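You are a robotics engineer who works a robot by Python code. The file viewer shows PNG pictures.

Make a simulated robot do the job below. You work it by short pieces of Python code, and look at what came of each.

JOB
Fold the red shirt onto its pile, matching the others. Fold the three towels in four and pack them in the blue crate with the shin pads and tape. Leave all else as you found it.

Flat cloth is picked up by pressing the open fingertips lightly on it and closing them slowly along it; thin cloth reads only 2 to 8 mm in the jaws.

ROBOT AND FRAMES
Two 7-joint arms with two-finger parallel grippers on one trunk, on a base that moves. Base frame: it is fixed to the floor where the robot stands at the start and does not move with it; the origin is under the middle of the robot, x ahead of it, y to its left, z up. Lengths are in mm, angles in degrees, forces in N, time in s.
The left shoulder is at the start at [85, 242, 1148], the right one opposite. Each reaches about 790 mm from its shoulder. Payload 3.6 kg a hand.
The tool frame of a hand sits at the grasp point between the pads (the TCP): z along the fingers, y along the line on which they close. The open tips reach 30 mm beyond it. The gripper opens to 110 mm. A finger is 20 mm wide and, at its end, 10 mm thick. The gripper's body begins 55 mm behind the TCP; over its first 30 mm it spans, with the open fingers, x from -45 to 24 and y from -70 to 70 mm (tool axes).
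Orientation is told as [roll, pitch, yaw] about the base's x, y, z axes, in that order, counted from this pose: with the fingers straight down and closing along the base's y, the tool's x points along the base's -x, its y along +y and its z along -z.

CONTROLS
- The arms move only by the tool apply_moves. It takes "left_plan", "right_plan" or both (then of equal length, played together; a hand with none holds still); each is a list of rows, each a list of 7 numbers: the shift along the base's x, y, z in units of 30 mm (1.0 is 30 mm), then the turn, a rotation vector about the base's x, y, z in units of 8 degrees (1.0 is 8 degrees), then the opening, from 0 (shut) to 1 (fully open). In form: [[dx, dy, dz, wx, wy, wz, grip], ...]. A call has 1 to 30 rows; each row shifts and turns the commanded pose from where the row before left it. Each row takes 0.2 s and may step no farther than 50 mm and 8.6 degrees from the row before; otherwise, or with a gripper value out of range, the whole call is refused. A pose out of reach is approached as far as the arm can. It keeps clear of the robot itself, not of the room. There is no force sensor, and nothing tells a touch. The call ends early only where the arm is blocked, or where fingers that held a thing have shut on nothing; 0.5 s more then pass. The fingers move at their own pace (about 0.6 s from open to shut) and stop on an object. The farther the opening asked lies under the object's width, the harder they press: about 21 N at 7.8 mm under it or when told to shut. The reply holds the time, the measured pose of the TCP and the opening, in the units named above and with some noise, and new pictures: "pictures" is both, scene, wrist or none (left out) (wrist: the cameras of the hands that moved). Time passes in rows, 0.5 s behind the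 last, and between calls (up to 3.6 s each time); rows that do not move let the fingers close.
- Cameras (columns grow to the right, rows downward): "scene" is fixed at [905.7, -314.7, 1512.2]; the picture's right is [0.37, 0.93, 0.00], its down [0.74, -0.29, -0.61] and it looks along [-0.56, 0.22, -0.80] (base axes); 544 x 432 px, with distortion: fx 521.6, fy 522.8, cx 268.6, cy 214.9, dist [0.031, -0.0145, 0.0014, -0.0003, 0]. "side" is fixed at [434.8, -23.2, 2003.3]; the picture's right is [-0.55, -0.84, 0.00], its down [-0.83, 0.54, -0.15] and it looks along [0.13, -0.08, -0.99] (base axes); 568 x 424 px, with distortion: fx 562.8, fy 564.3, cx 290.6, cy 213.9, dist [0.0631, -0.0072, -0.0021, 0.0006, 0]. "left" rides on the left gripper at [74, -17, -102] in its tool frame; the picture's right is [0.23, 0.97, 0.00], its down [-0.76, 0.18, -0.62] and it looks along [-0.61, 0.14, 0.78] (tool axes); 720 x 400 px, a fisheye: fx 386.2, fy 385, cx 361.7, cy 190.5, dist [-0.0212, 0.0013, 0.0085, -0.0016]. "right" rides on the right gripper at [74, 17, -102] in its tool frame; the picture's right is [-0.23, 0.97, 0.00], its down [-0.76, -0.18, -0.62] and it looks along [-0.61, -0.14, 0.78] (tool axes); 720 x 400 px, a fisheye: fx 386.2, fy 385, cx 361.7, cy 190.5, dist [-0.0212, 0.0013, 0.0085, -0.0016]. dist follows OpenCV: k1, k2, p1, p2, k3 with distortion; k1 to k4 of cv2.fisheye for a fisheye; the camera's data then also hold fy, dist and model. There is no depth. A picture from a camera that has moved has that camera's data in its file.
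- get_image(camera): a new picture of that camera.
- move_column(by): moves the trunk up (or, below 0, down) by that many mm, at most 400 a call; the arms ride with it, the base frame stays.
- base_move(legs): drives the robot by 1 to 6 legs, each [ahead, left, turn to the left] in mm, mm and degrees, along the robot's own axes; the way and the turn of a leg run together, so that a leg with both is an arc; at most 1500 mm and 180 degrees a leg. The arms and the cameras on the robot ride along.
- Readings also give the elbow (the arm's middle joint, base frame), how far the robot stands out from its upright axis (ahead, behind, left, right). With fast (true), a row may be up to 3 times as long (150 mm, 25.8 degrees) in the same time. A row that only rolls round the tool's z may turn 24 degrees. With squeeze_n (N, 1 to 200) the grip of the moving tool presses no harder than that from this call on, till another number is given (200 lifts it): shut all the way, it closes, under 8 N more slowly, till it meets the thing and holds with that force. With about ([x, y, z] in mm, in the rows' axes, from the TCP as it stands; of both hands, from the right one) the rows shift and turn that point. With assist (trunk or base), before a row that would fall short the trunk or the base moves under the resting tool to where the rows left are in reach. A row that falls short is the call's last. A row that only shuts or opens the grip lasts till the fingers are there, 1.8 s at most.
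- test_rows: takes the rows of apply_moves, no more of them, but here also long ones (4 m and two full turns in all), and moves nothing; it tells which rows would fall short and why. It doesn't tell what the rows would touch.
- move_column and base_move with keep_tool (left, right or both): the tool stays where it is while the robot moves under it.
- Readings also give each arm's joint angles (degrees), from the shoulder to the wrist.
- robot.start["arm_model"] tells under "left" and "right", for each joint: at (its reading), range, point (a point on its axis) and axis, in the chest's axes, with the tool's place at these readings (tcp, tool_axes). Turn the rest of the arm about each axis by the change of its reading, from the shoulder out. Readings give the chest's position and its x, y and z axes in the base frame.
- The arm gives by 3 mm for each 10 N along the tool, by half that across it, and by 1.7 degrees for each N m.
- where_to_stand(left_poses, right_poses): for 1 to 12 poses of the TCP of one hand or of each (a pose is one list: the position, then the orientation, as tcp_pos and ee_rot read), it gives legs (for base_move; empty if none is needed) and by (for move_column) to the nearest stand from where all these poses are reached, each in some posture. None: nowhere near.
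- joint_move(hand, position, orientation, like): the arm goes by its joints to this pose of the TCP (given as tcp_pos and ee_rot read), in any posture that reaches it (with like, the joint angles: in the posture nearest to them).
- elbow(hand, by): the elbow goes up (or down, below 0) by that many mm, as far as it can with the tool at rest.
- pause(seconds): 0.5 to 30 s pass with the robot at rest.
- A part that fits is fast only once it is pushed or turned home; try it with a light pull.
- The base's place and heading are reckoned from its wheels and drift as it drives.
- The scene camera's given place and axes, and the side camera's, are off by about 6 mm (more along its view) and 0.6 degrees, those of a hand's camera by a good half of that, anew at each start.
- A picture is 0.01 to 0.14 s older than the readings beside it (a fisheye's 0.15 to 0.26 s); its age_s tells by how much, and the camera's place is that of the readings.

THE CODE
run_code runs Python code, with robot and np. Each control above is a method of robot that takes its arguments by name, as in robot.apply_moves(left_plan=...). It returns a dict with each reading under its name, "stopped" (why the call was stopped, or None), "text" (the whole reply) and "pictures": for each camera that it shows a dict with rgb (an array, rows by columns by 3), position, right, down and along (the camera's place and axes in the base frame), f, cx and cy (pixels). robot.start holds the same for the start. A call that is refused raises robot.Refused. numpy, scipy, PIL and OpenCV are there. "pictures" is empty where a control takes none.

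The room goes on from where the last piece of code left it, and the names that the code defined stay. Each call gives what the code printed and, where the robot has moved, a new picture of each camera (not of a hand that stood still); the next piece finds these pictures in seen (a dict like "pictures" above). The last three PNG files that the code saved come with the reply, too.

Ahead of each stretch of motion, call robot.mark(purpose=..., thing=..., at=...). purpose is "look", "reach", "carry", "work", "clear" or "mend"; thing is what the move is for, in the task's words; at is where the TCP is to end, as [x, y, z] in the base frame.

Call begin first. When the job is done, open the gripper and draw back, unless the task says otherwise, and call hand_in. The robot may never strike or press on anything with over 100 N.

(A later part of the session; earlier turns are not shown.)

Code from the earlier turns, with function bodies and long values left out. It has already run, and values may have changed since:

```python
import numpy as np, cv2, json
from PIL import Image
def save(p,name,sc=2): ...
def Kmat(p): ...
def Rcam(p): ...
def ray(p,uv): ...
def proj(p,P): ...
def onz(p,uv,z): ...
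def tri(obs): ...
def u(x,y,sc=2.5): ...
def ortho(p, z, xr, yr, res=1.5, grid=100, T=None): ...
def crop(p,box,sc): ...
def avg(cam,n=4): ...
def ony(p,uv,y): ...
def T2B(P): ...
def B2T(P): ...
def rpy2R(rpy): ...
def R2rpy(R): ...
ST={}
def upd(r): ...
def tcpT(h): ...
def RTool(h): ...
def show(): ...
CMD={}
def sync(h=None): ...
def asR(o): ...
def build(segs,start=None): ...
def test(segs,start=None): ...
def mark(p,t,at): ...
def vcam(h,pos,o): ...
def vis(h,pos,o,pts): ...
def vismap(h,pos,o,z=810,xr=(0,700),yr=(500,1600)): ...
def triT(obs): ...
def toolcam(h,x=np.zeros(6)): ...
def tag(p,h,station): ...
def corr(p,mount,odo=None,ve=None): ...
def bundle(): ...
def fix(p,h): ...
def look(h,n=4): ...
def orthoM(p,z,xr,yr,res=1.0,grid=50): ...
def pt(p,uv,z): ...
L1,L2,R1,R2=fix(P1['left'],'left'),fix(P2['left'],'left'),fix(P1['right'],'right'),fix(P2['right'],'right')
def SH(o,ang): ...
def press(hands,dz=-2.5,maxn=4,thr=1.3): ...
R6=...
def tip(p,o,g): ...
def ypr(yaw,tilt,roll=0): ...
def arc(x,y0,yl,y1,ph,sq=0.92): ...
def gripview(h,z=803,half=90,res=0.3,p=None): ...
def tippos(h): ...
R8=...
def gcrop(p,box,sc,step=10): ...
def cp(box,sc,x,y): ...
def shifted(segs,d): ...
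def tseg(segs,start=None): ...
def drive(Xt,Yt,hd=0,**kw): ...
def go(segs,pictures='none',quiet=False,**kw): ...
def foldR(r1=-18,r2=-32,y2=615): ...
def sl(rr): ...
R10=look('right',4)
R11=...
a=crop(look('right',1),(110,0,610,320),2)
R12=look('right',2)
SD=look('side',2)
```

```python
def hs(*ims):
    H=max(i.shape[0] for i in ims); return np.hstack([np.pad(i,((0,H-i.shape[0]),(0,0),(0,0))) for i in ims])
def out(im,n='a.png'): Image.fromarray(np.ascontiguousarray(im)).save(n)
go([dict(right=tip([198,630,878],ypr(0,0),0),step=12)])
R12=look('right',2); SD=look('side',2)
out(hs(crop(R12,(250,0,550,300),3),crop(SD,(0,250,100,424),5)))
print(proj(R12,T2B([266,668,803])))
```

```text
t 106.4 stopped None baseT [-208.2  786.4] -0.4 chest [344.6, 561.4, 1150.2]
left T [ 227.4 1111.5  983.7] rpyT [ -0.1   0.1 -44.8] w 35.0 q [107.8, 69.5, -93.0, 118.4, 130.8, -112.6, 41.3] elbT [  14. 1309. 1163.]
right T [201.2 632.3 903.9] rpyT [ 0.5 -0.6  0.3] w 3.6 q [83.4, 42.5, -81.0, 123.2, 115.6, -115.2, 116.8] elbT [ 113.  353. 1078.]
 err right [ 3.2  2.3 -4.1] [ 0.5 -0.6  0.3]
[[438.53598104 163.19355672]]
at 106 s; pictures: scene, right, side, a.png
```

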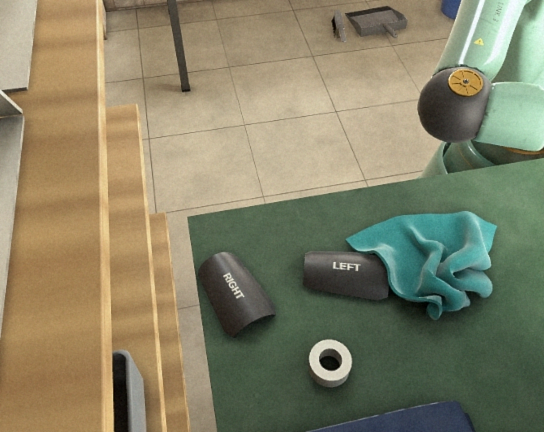

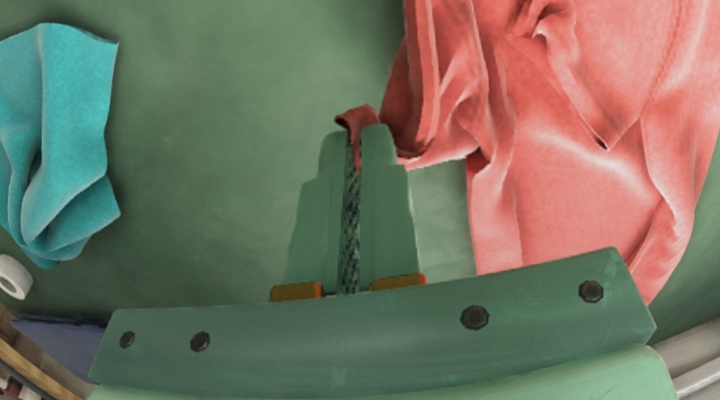

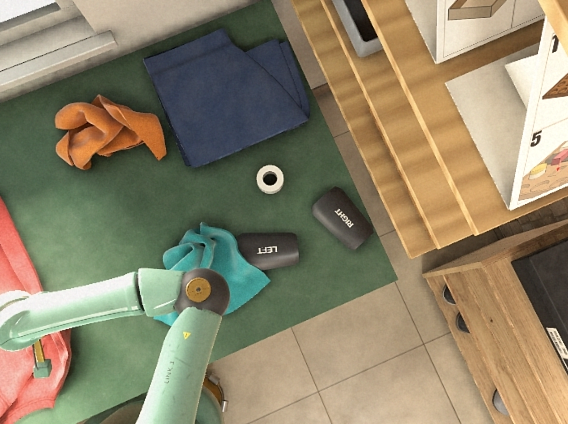

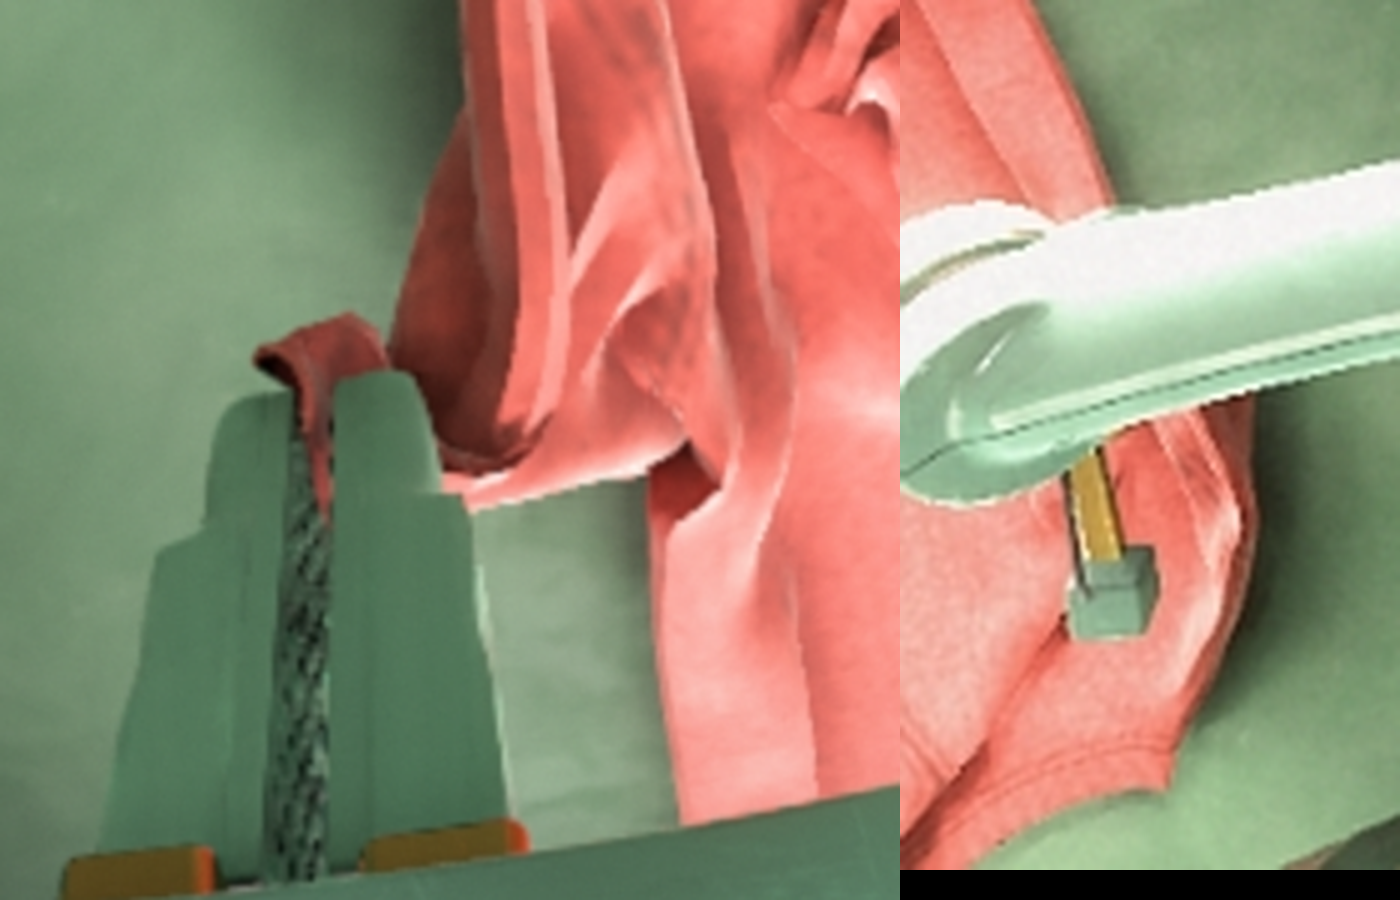

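```python
print(pt(R12,(402,167),801))
go([dict(right=tip([225,634,880],ypr(0,0),0),step=15),dict(right=tip([252,638,892],ypr(0,0),0),step=15)])
R12=look('right',2)
out(crop(R12,(200,0,550,300),3))
```

```text
[265.46043395 644.97990332 801.        ]
t 107.7 stopped None baseT [-208.3  786.4] -0.4 chest [342.9, 561.0, 1150.4]
left T [ 225.9 1110.8  984. ] rpyT [ -0.    0.1 -44.8] w 35.0 q [107.7, 69.5, -93.0, 118.4, 130.8, -112.6, 41.3] elbT [  15. 1309. 1163.]
right T [250.6 639.  919. ] rpyT [0.2 0.3 0.3] w 3.4 q [86.7, 37.6, -80.1, 110.8, 119.6, -116.7, 110.2] elbT [ 132.  374. 1089.]
 err right [-1.4  1.  -3. ] [0.2 0.3 0.3]
at 108 s; pictures: scene, right, side, a.png
```

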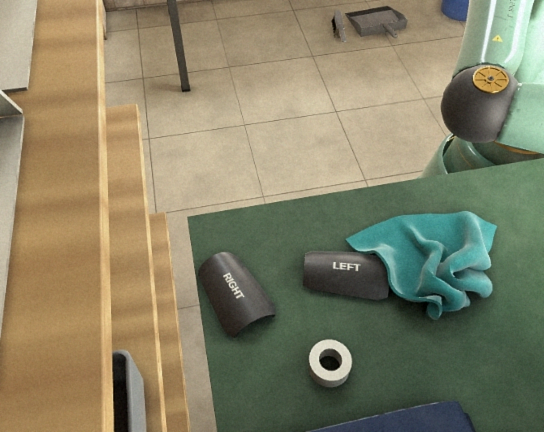

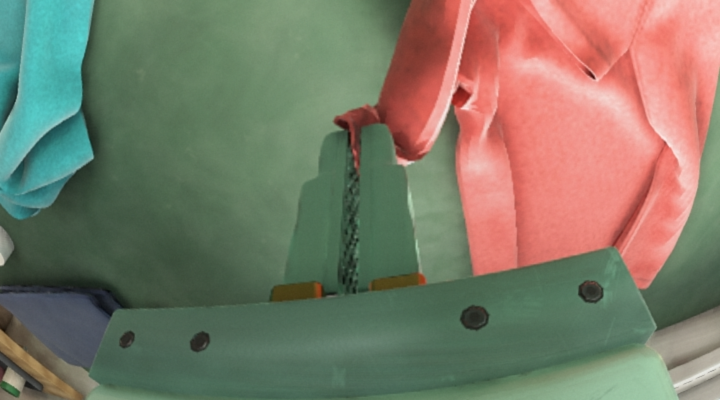

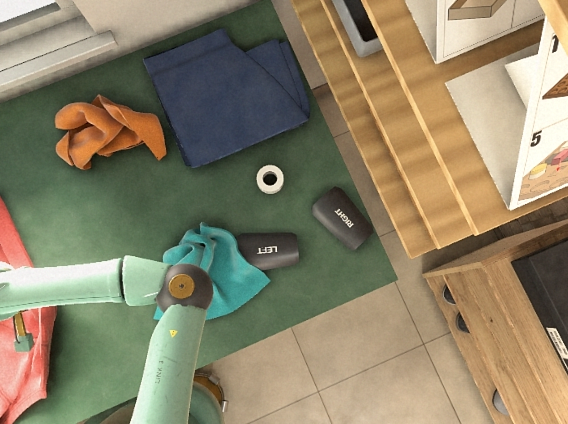

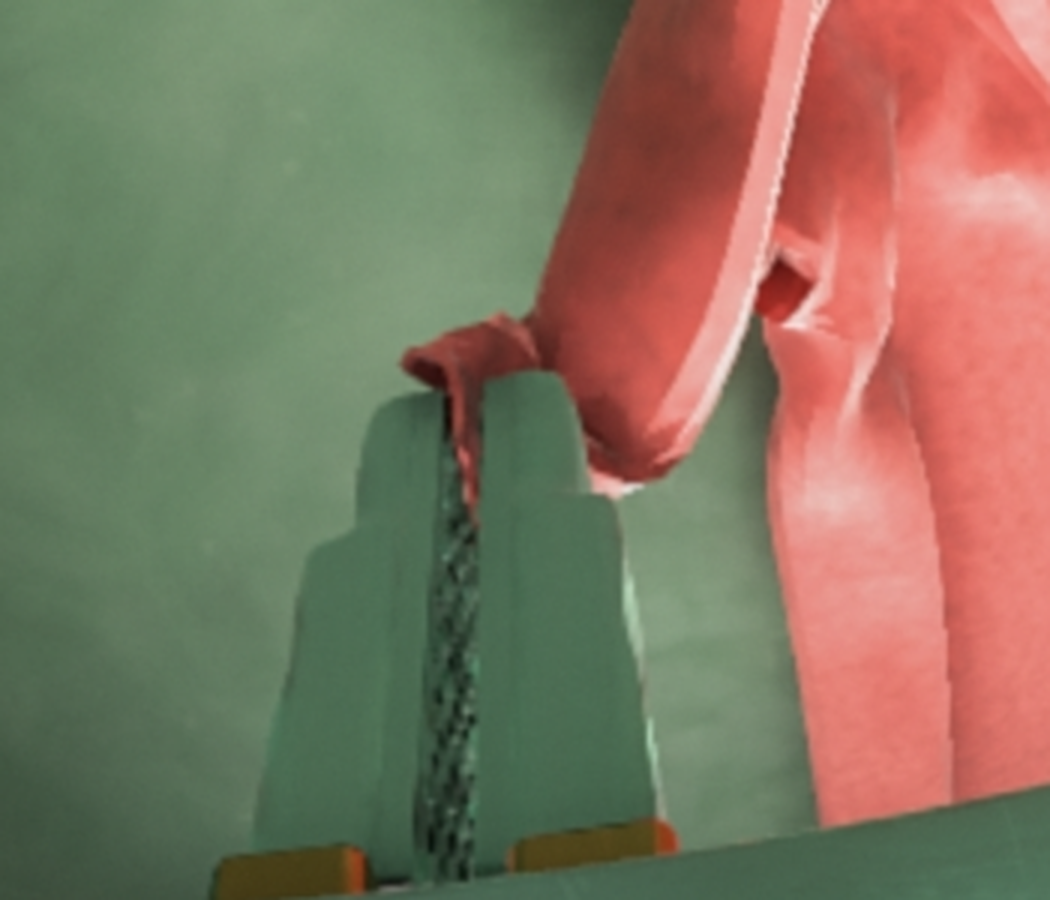

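```python
z=892
for i in range(6):
    z+=6
    go([dict(right=tip([247,641,z],ypr(0,0),0))],quiet=True)
    e=tcpT('right')-CMD['right'][0]; print(z,e.round(1),ST['right_gripper_width'],ST['chest position'])
    if e[2]>-1.2 or e[2]<-6.8 or ST['right_gripper_width']<2.2: break
```

```text
898 [-0.9  0.5 -4.8] 3.4 [343.3, 561.3, 1150.4]
904 [-0.4  1.3 -5.9] 3.4 [343.5, 561.1, 1150.3]
910 [-0.2  2.  -7.6] 3.4 [343.5, 561.3, 1151.2]
at 110 s; pictures: scene, right, side
```

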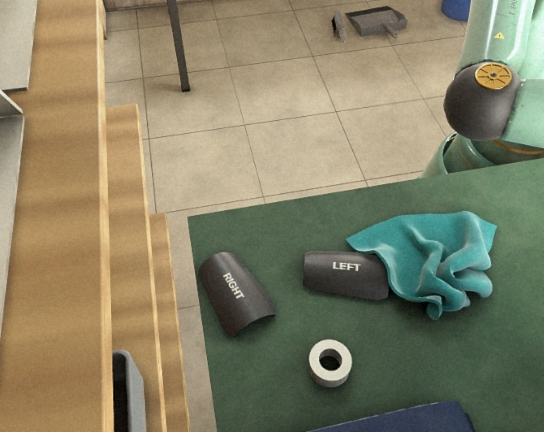

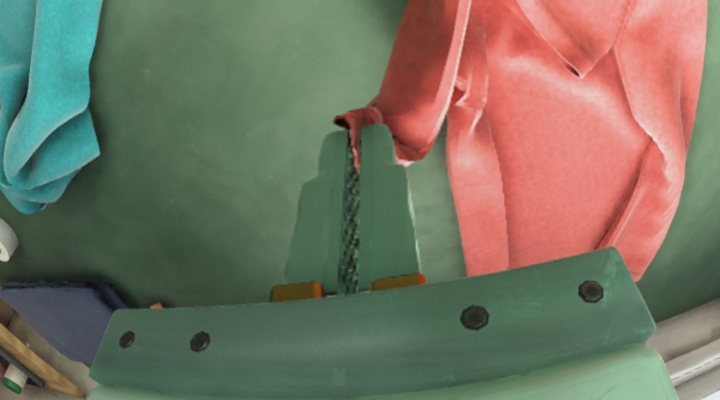

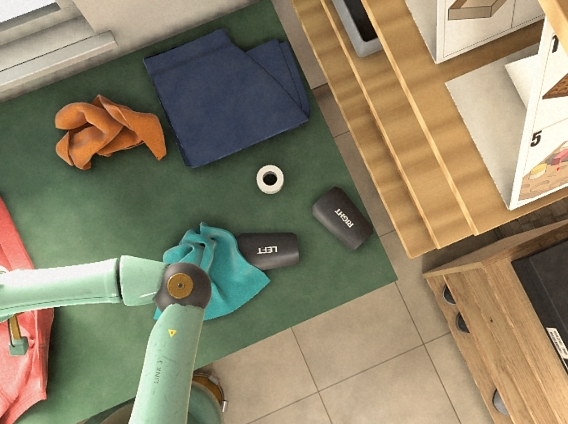

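```python
mark('look','red shirt',[247,648,918])
segs=[dict(right=tip([247,646,890],ypr(10,0),0),step=10),dict(right=tip([247,648,888],ypr(80,0),0))]
if 'every row' in test(segs):
    go(segs); R12=look('right',4); out(gcrop(R12,(220,0,520,200),4.5,20))
```

```text
12 rows: every row is in reach
t 112.6 stopped None baseT [-208.3  786.4] -0.4 chest [342.4, 561.0, 1151.1]
left T [ 225.6 1110.5  984.4] rpyT [ -0.    0.1 -44.8] w 35.0 q [107.6, 69.5, -93.1, 118.3, 130.6, -112.5, 41.2] elbT [  14. 1309. 1163.]
right T [246.6 646.6 917.2] rpyT [ 0.1 -0.1 80.2] w 2.9 q [76.0, 34.0, -67.6, 111.2, 121.7, -131.4, 38.5] elbT [ 127.  391. 1044.]
 err right [-0.4 -1.4 -0.8] [0.1 0.1 0.2]
at 113 s; pictures: scene, right, side, a.png
```

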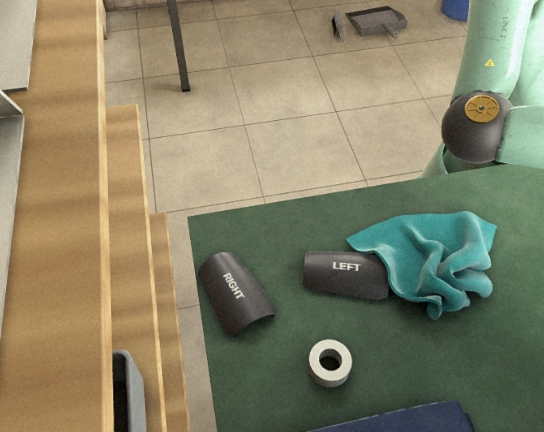

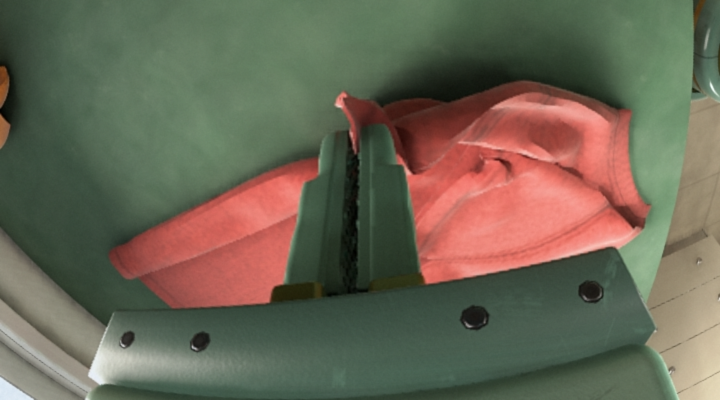

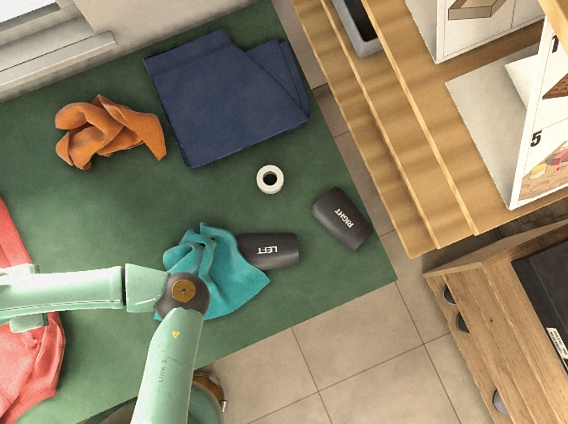

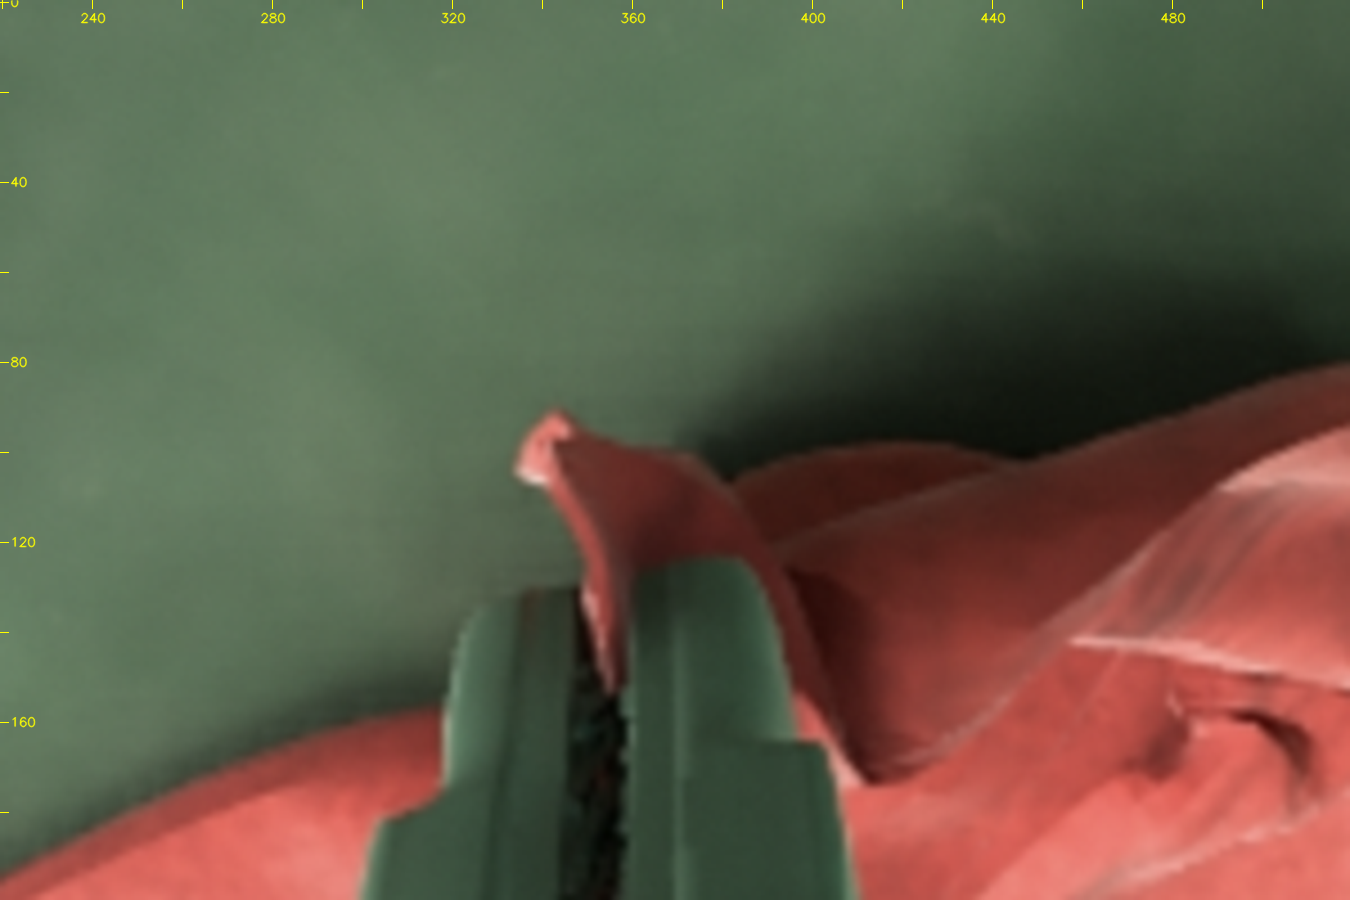

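```python
print(pt(R12,(378,108),801),pt(R12,(410,98),801))
go([dict(right=tip([280,640,892],ypr(80,0),0),step=12)])
R12=look('right',4); out(gcrop(R12,(260,0,560,200),4.5,20))
```

```text
[245.3294599  673.10560931 801.        ] [225.0984206  673.93815792 801.        ]
t 113.8 stopped None baseT [-208.3  786.4] -0.4 chest [342.5, 561.0, 1150.3]
left T [ 225.6 1110.8  984.6] rpyT [  0.1   0.1 -44.8] w 35.0 q [107.7, 69.5, -93.0, 118.4, 130.8, -112.6, 41.3] elbT [  14. 1309. 1163.]
right T [279.  639.3 920.6] rpyT [ 0.4 -0.2 80.1] w 2.9 q [75.9, 32.1, -64.6, 103.6, 121.8, -133.6, 33.4] elbT [ 131.  399. 1043.]
 err right [-1.  -0.7 -1.4] [0.3 0.4 0.1]
at 114 s; pictures: scene, right, side, a.png
```

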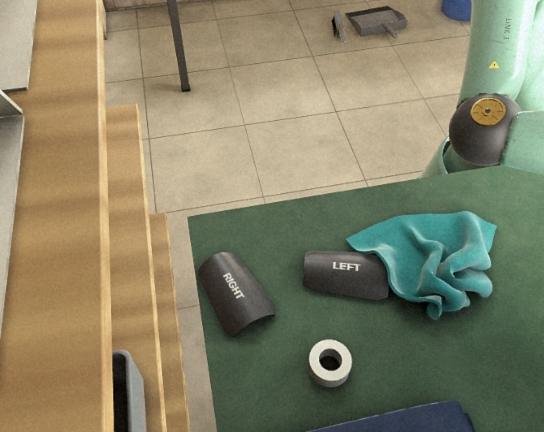

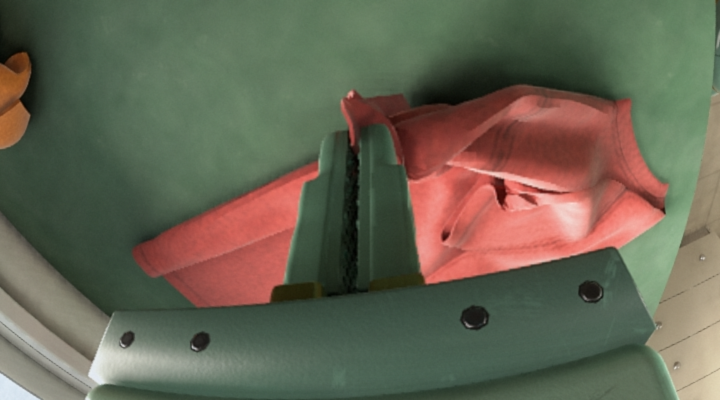

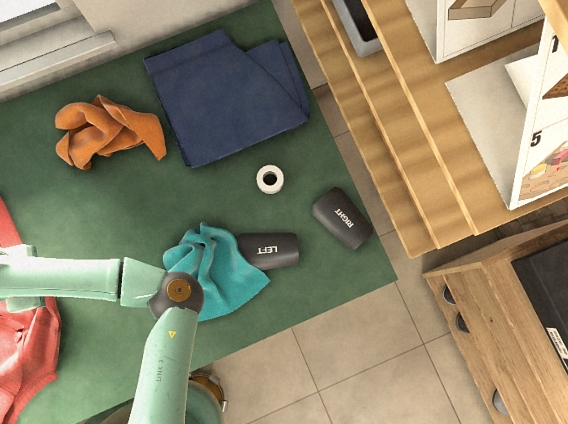

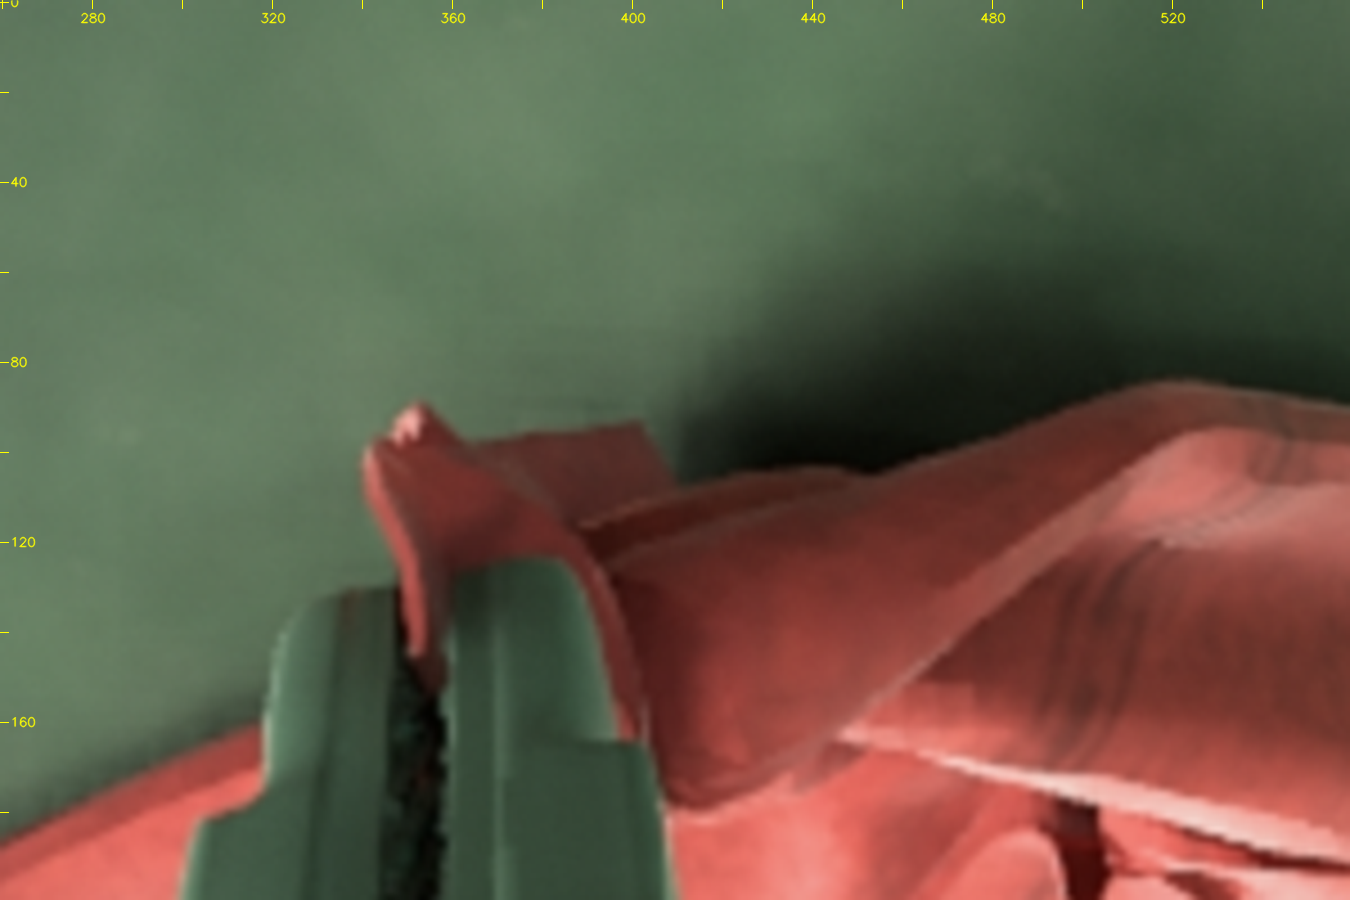

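```python
A=pt(R12,(402,94),801); print(A)
mark('mend','red shirt',[A[0],A[1],950])
go([dict(right=tip([A[0],A[1],900],ypr(80,0),0),step=12)],quiet=True)
z=900
for i in range(8):
    z+=8
    go([dict(right=tip([A[0],A[1],z],ypr(80,0),0))],quiet=True)
    e=tcpT('right')-CMD['right'][0]; print(z,e.round(1),ST['right_gripper_width'],ST['chest position'])
    if (i>0 and e[2]>-1.5) or e[2]<-11.5 or ST['right_gripper_width']<2.0: break
```

```text
[261.14013632 663.89259789 801.        ]
908 [-0.1 -0.5 -3.1] 2.9 [343.1, 560.8, 1150.3]
916 [-0.2 -0.7 -5.4] 2.9 [343.8, 560.8, 1150.0]
924 [-0.9 -1.5 -4.1] 2.6 [342.6, 560.8, 1150.6]
932 [-0.3 -0.8 -6.2] 2.6 [343.8, 560.6, 1150.5]
940 [ 0.1 -0.3 -7.3] 2.4 [344.0, 560.6, 1150.5]
948 [-0.4 -0.1 -9.5] 2.4 [344.2, 560.7, 1150.4]
956 [-0.3 -1.  -7.5] 1.9 [343.9, 560.6, 1150.3]
at 119 s; pictures: scene, right, side
```

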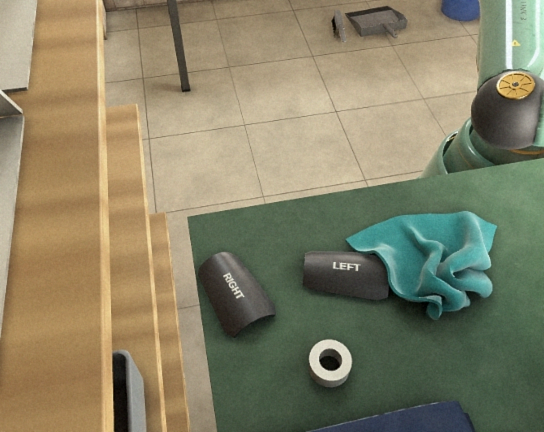

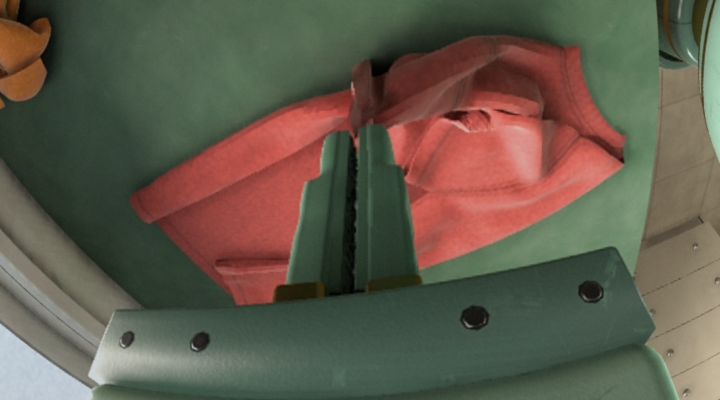

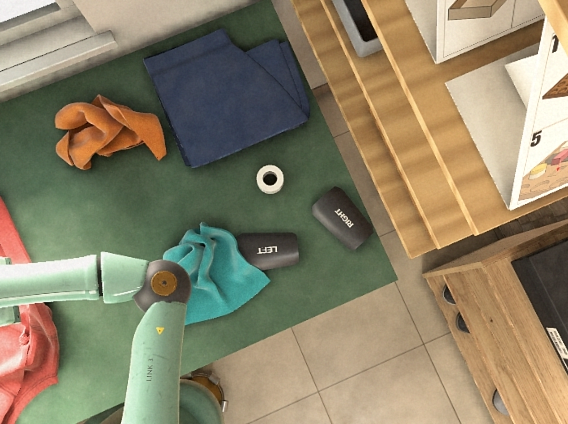

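```python
Rt=fix(seen['right'],'right')
go([dict(right=tip([A[0]-8,A[1]-8,895],ypr(80,0),0),step=25)])
R13=look('right',4)
out(hs(gcrop(Rt,(310,20,430,160),6,10),gcrop(R13,(300,20,440,160),6,10)))
print(pt(Rt,(365,60),801),proj(Rt,T2B(A)),proj(R13,T2B(A)))
```

```text
t 120.5 stopped None baseT [-208.3  786.3] -0.5 chest [342.4, 560.8, 1150.3]
left T [ 225.5 1110.2  984.1] rpyT [ -0.    0.1 -44.8] w 35.0 q [107.7, 69.5, -93.1, 118.3, 130.8, -112.6, 41.2] elbT [  15. 1309. 1162.]
right T [252.4 653.7 924.8] rpyT [ 0.1 -0.1 80.1] w 1.7 q [78.0, 32.6, -68.2, 109.5, 123.1, -131.8, 39.2] elbT [ 134.  397. 1050.]
 err right [-0.8 -2.2 -0.2] [0.1 0.1 0.1]
[263.32341361 678.78456205 801.        ] [[359.82854925  41.47347045]] [[353.19144885  85.95457416]]
at 121 s; pictures: scene, right, side, a.png
```

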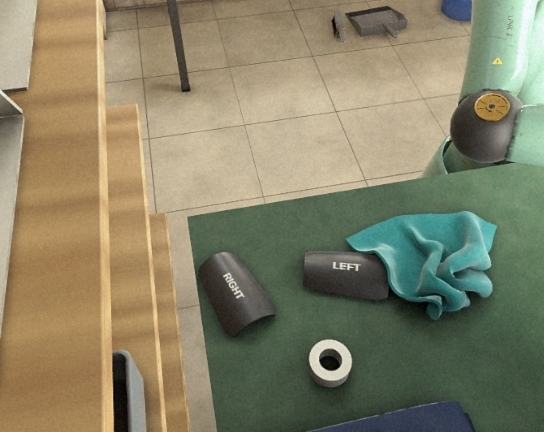

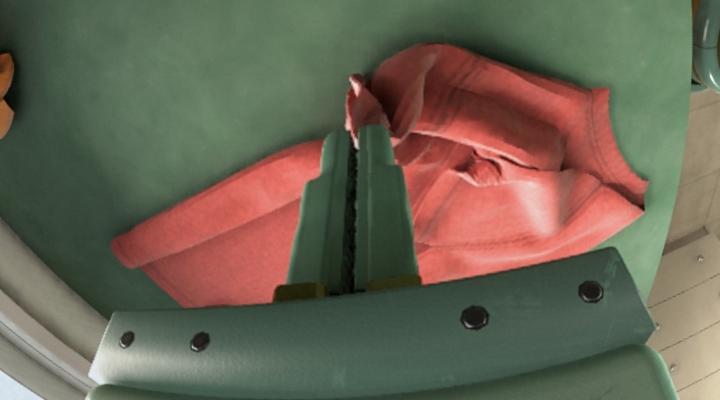

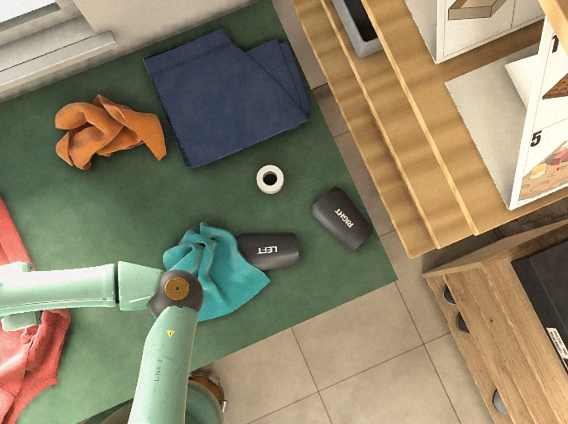

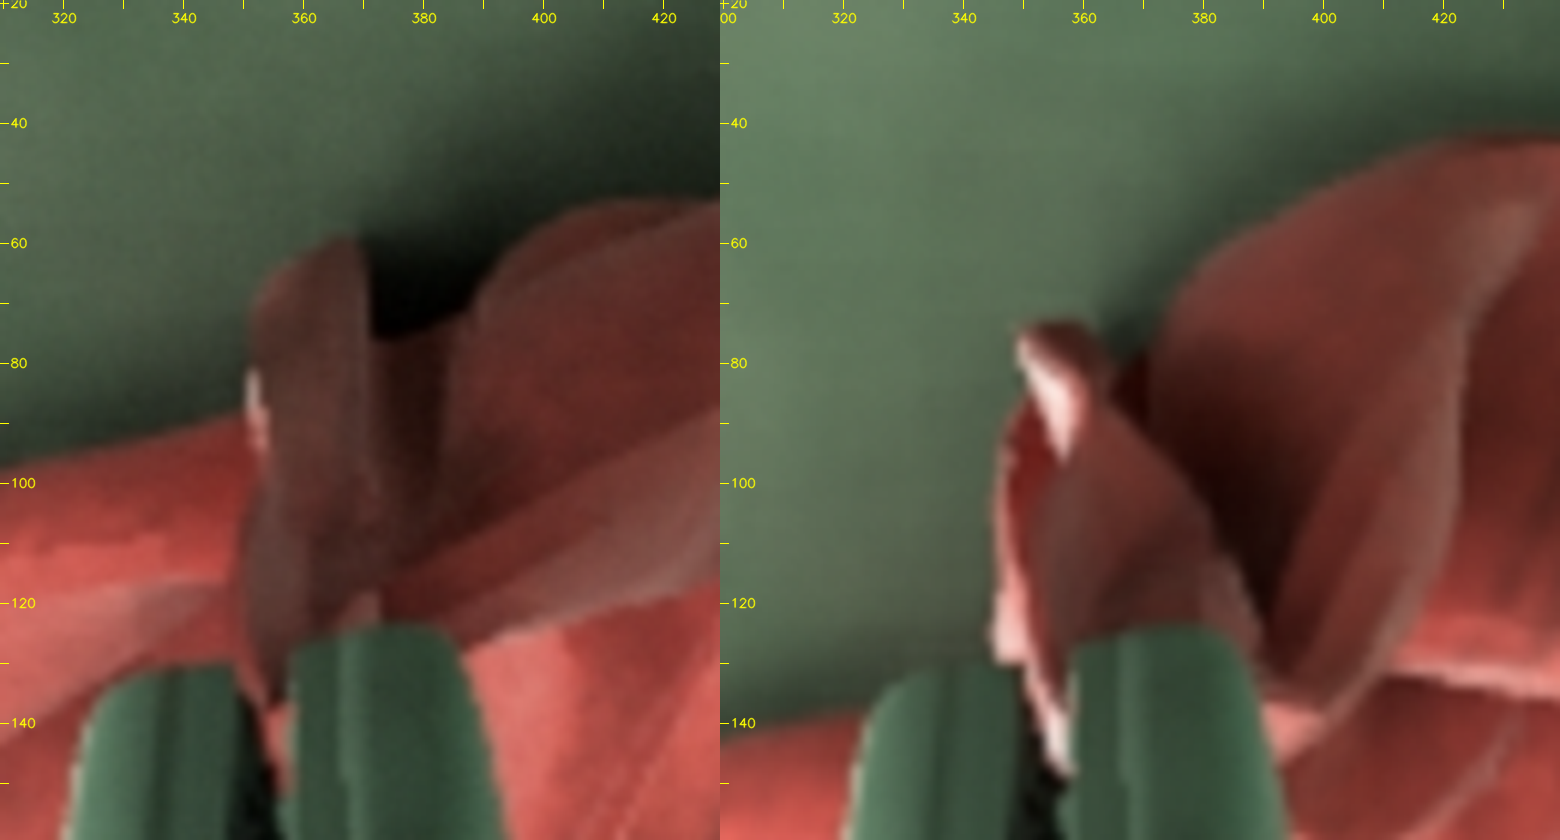

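```python
mark('look','red shirt',[178,640,890])
segs=[dict(right=tip([215,645,880],ypr(85,12),0),step=20),dict(right=tip([180,640,862],ypr(88,25),0),step=15)]
if 'every row' in test(segs):
    go(segs); R14=look('right',5); c=proj(R14,T2B([262,666,801]))[0]; print(c)
    x0,y0=int(c[0])-70,max(0,int(c[1])-60); out(gcrop(R14,(x0,y0,x0+200,y0+140),7,10))
```

```text
6 rows: every row is in reach
t 122.4 stopped None baseT [-208.3  786.4] -0.4 chest [342.6, 561.1, 1150.2]
left T [ 225.5 1110.7  984.3] rpyT [ -0.    0.1 -44.8] w 35.0 q [107.7, 69.5, -93.0, 118.4, 130.8, -112.6, 41.3] elbT [  15. 1309. 1163.]
right T [179.4 634.9 892.4] rpyT [ -0.1 -24.8  88. ] w 1.7 q [44.3, 46.1, -41.0, 128.9, 108.6, -109.7, 10.1] elbT [ 19. 331. 968.]
 err right [-0.4 -1.  -0.8] [-0.2 -0.1 -0. ]
[219.30387403 104.75315629]
at 122 s; pictures: scene, right, side, a.png
```

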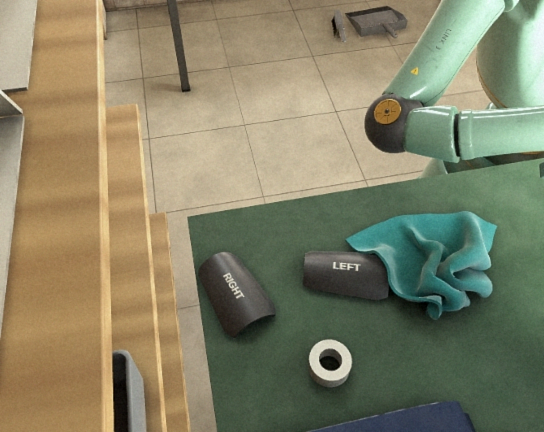

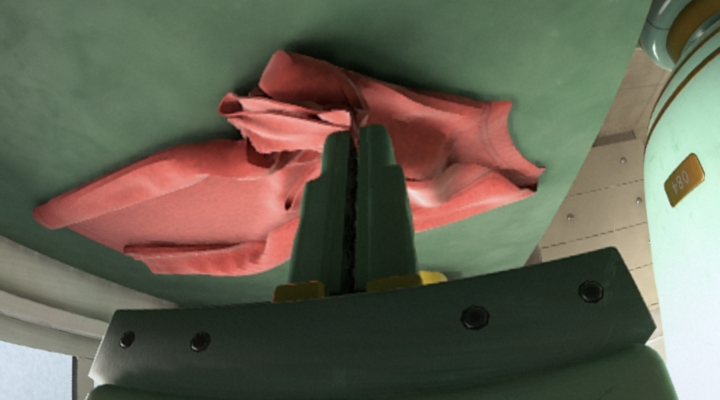

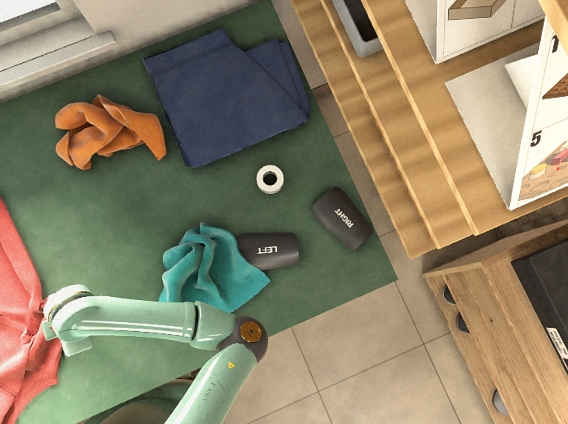

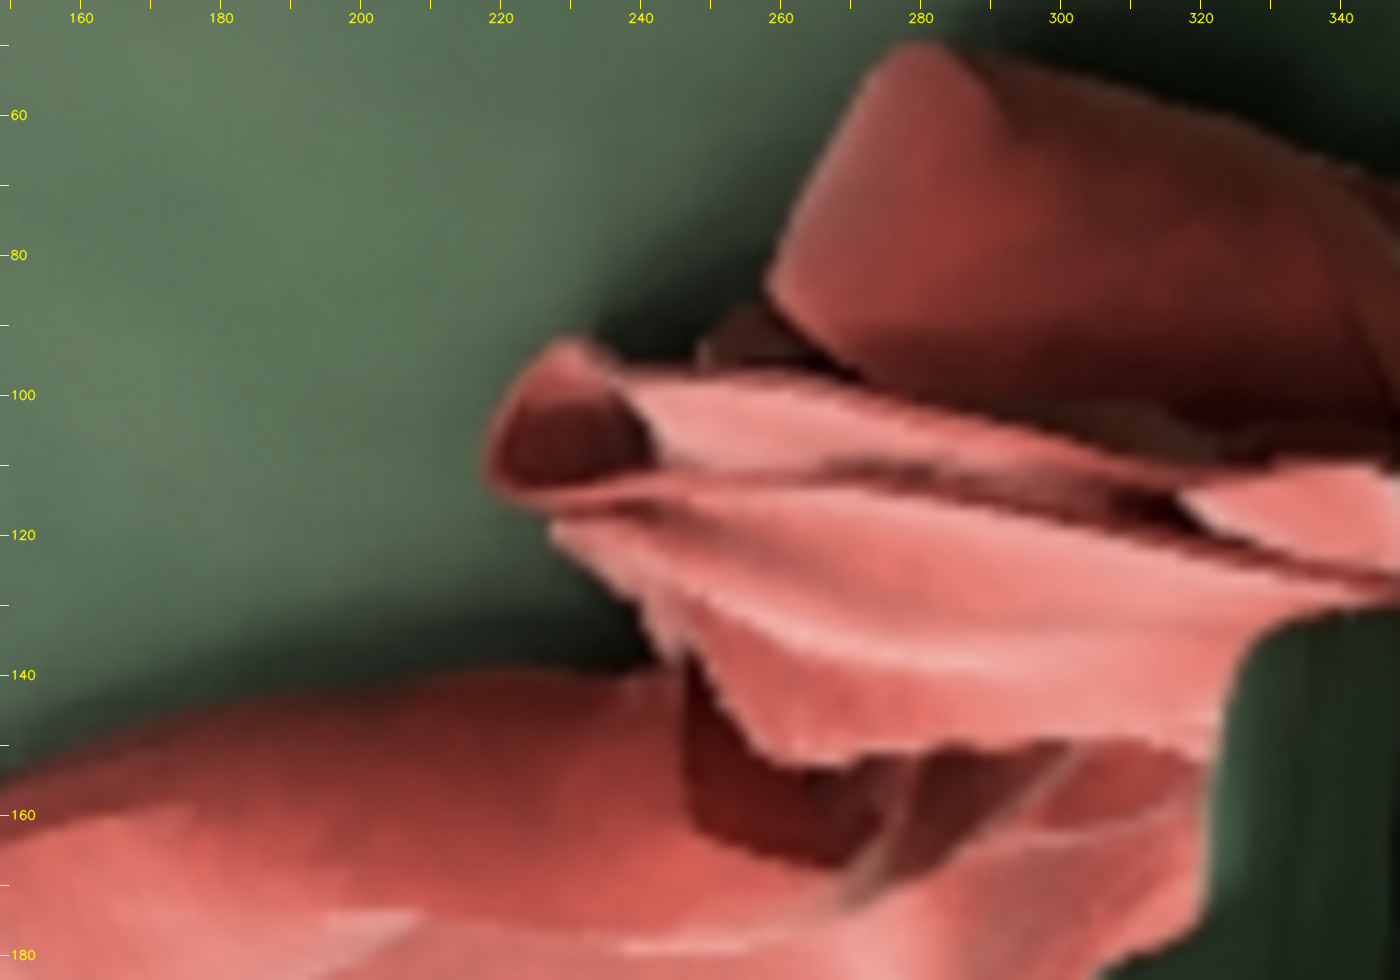

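```python
mark('mend','red shirt',[130,660,845])
go([dict(right=tip([172,655,825],ypr(88,15),0),step=15),dict(right=tip([160,660,810],ypr(88,15),0),step=10)],quiet=True)
x=160
for i in range(5):
    x-=8
    go([dict(right=tip([x,660,810],ypr(88,15),0))],quiet=True)
    e=tcpT('right')-CMD['right'][0]; print(x,e.round(1),ST['right_gripper_width'],ST['chest position'])
    if e[0]>5.5 or ST['right_gripper_width']<1.4: break
R15=look('right',3); c=proj(R15,T2B([262,666,801]))[0]; print(c)
out(gcrop(R15,(60,40,400,240),4,20))
```

```text
152 [-0.2 -1.6 -0.6] 1.9 [342.2, 560.9, 1151.1]
144 [-0.1 -1.1  0.1] 1.9 [342.3, 560.9, 1151.0]
136 [ 0.5 -1.2  0.4] 1.9 [342.5, 560.9, 1151.0]
128 [ 2.  -1.2  0.3] 1.7 [342.7, 560.9, 1151.0]
120 [ 4.2 -0.7  0.4] 1.7 [343.6, 560.8, 1150.9]
[112.07803047 187.44776013]
at 127 s; pictures: scene, right, side, a.png
```

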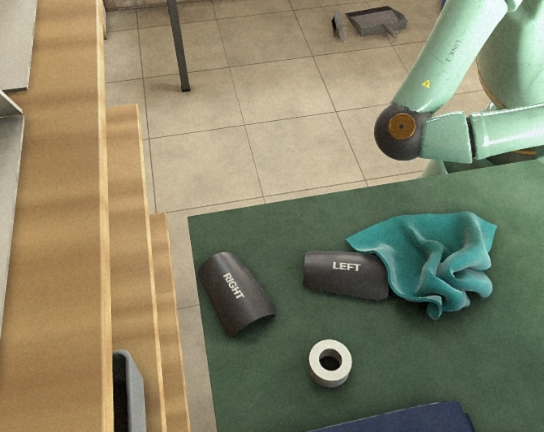

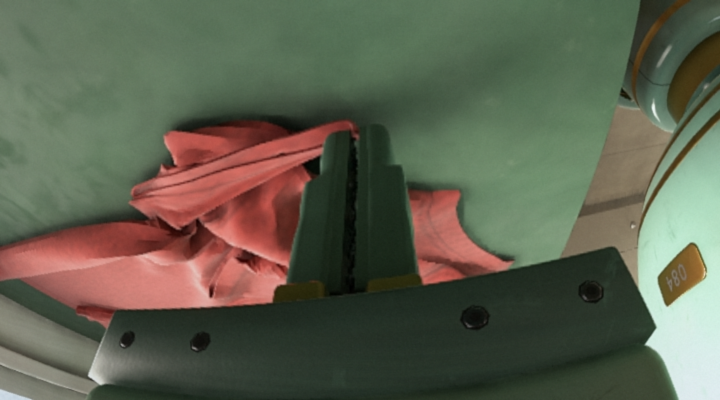

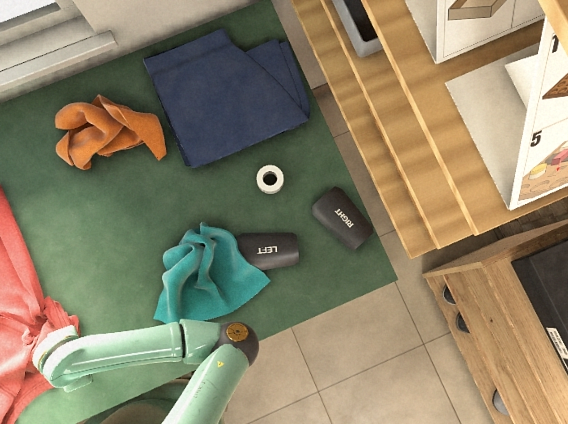

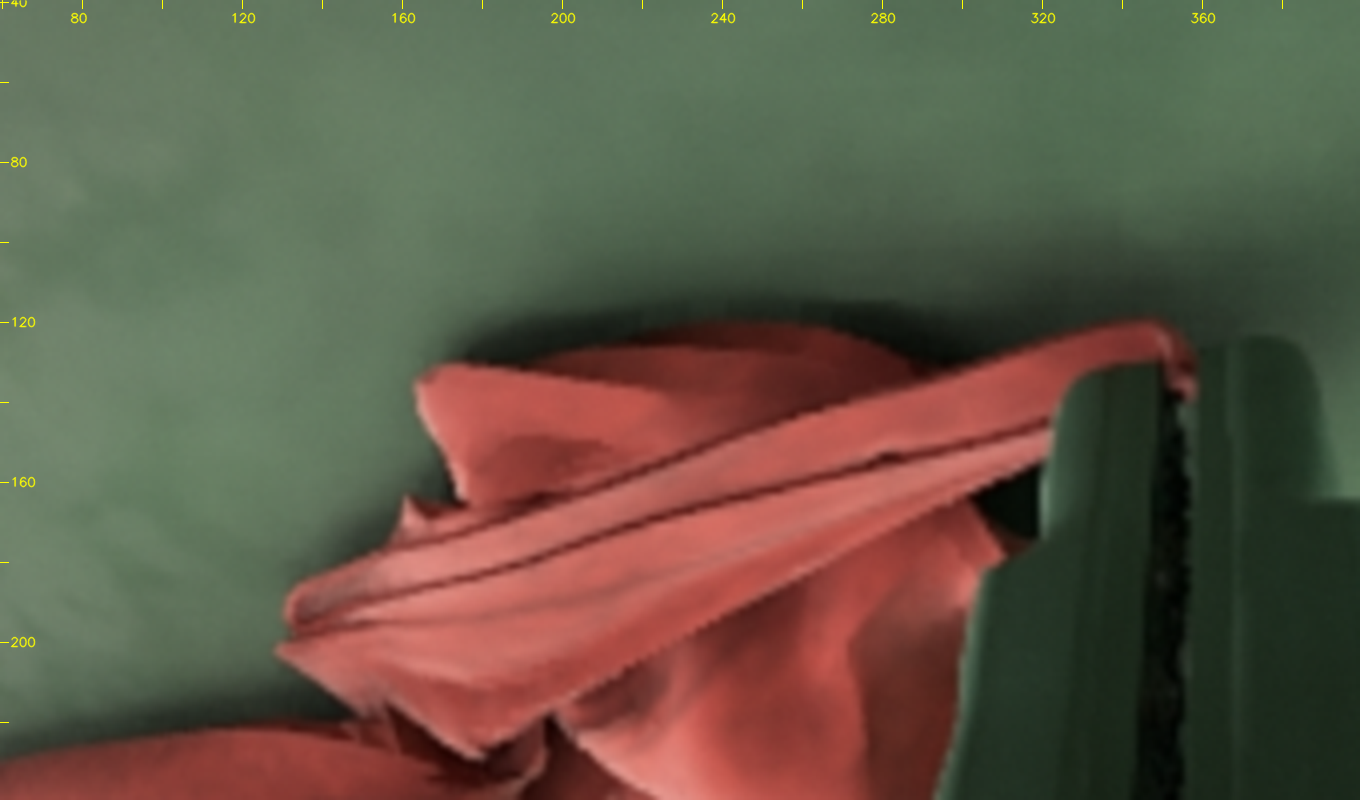

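```python
print('foot',pt(R15,(129,202),801),pt(R15,(131,191),801))
for i in range(4):
    x-=6
    go([dict(right=tip([x,660,810],ypr(88,15),0))],quiet=True)
    e=tcpT('right')-CMD['right'][0]; print(x,e.round(1),ST['right_gripper_width'],ST['chest position'])
    if e[0]>8 or ST['right_gripper_width']<1.4: break
R15=look('right',2); c=proj(R15,T2B([262,666,801]))[0]; print(c)
out(gcrop(R15,(60,40,400,240),4,20))
```

```text
foot [261.36806909 680.48380269 801.        ] [252.10596933 672.50963924 801.        ]
114 [ 5.7 -1.2  0.3] 1.9 [343.9, 560.8, 1150.8]
108 [ 6.6 -1.2  0.5] 2.2 [344.3, 560.9, 1150.9]
102 [ 8.9 -1.5 -0.1] 2.6 [344.7, 560.9, 1150.9]
[101.1923006  189.71156437]
at 129 s; pictures: scene, right, side, a.png
```

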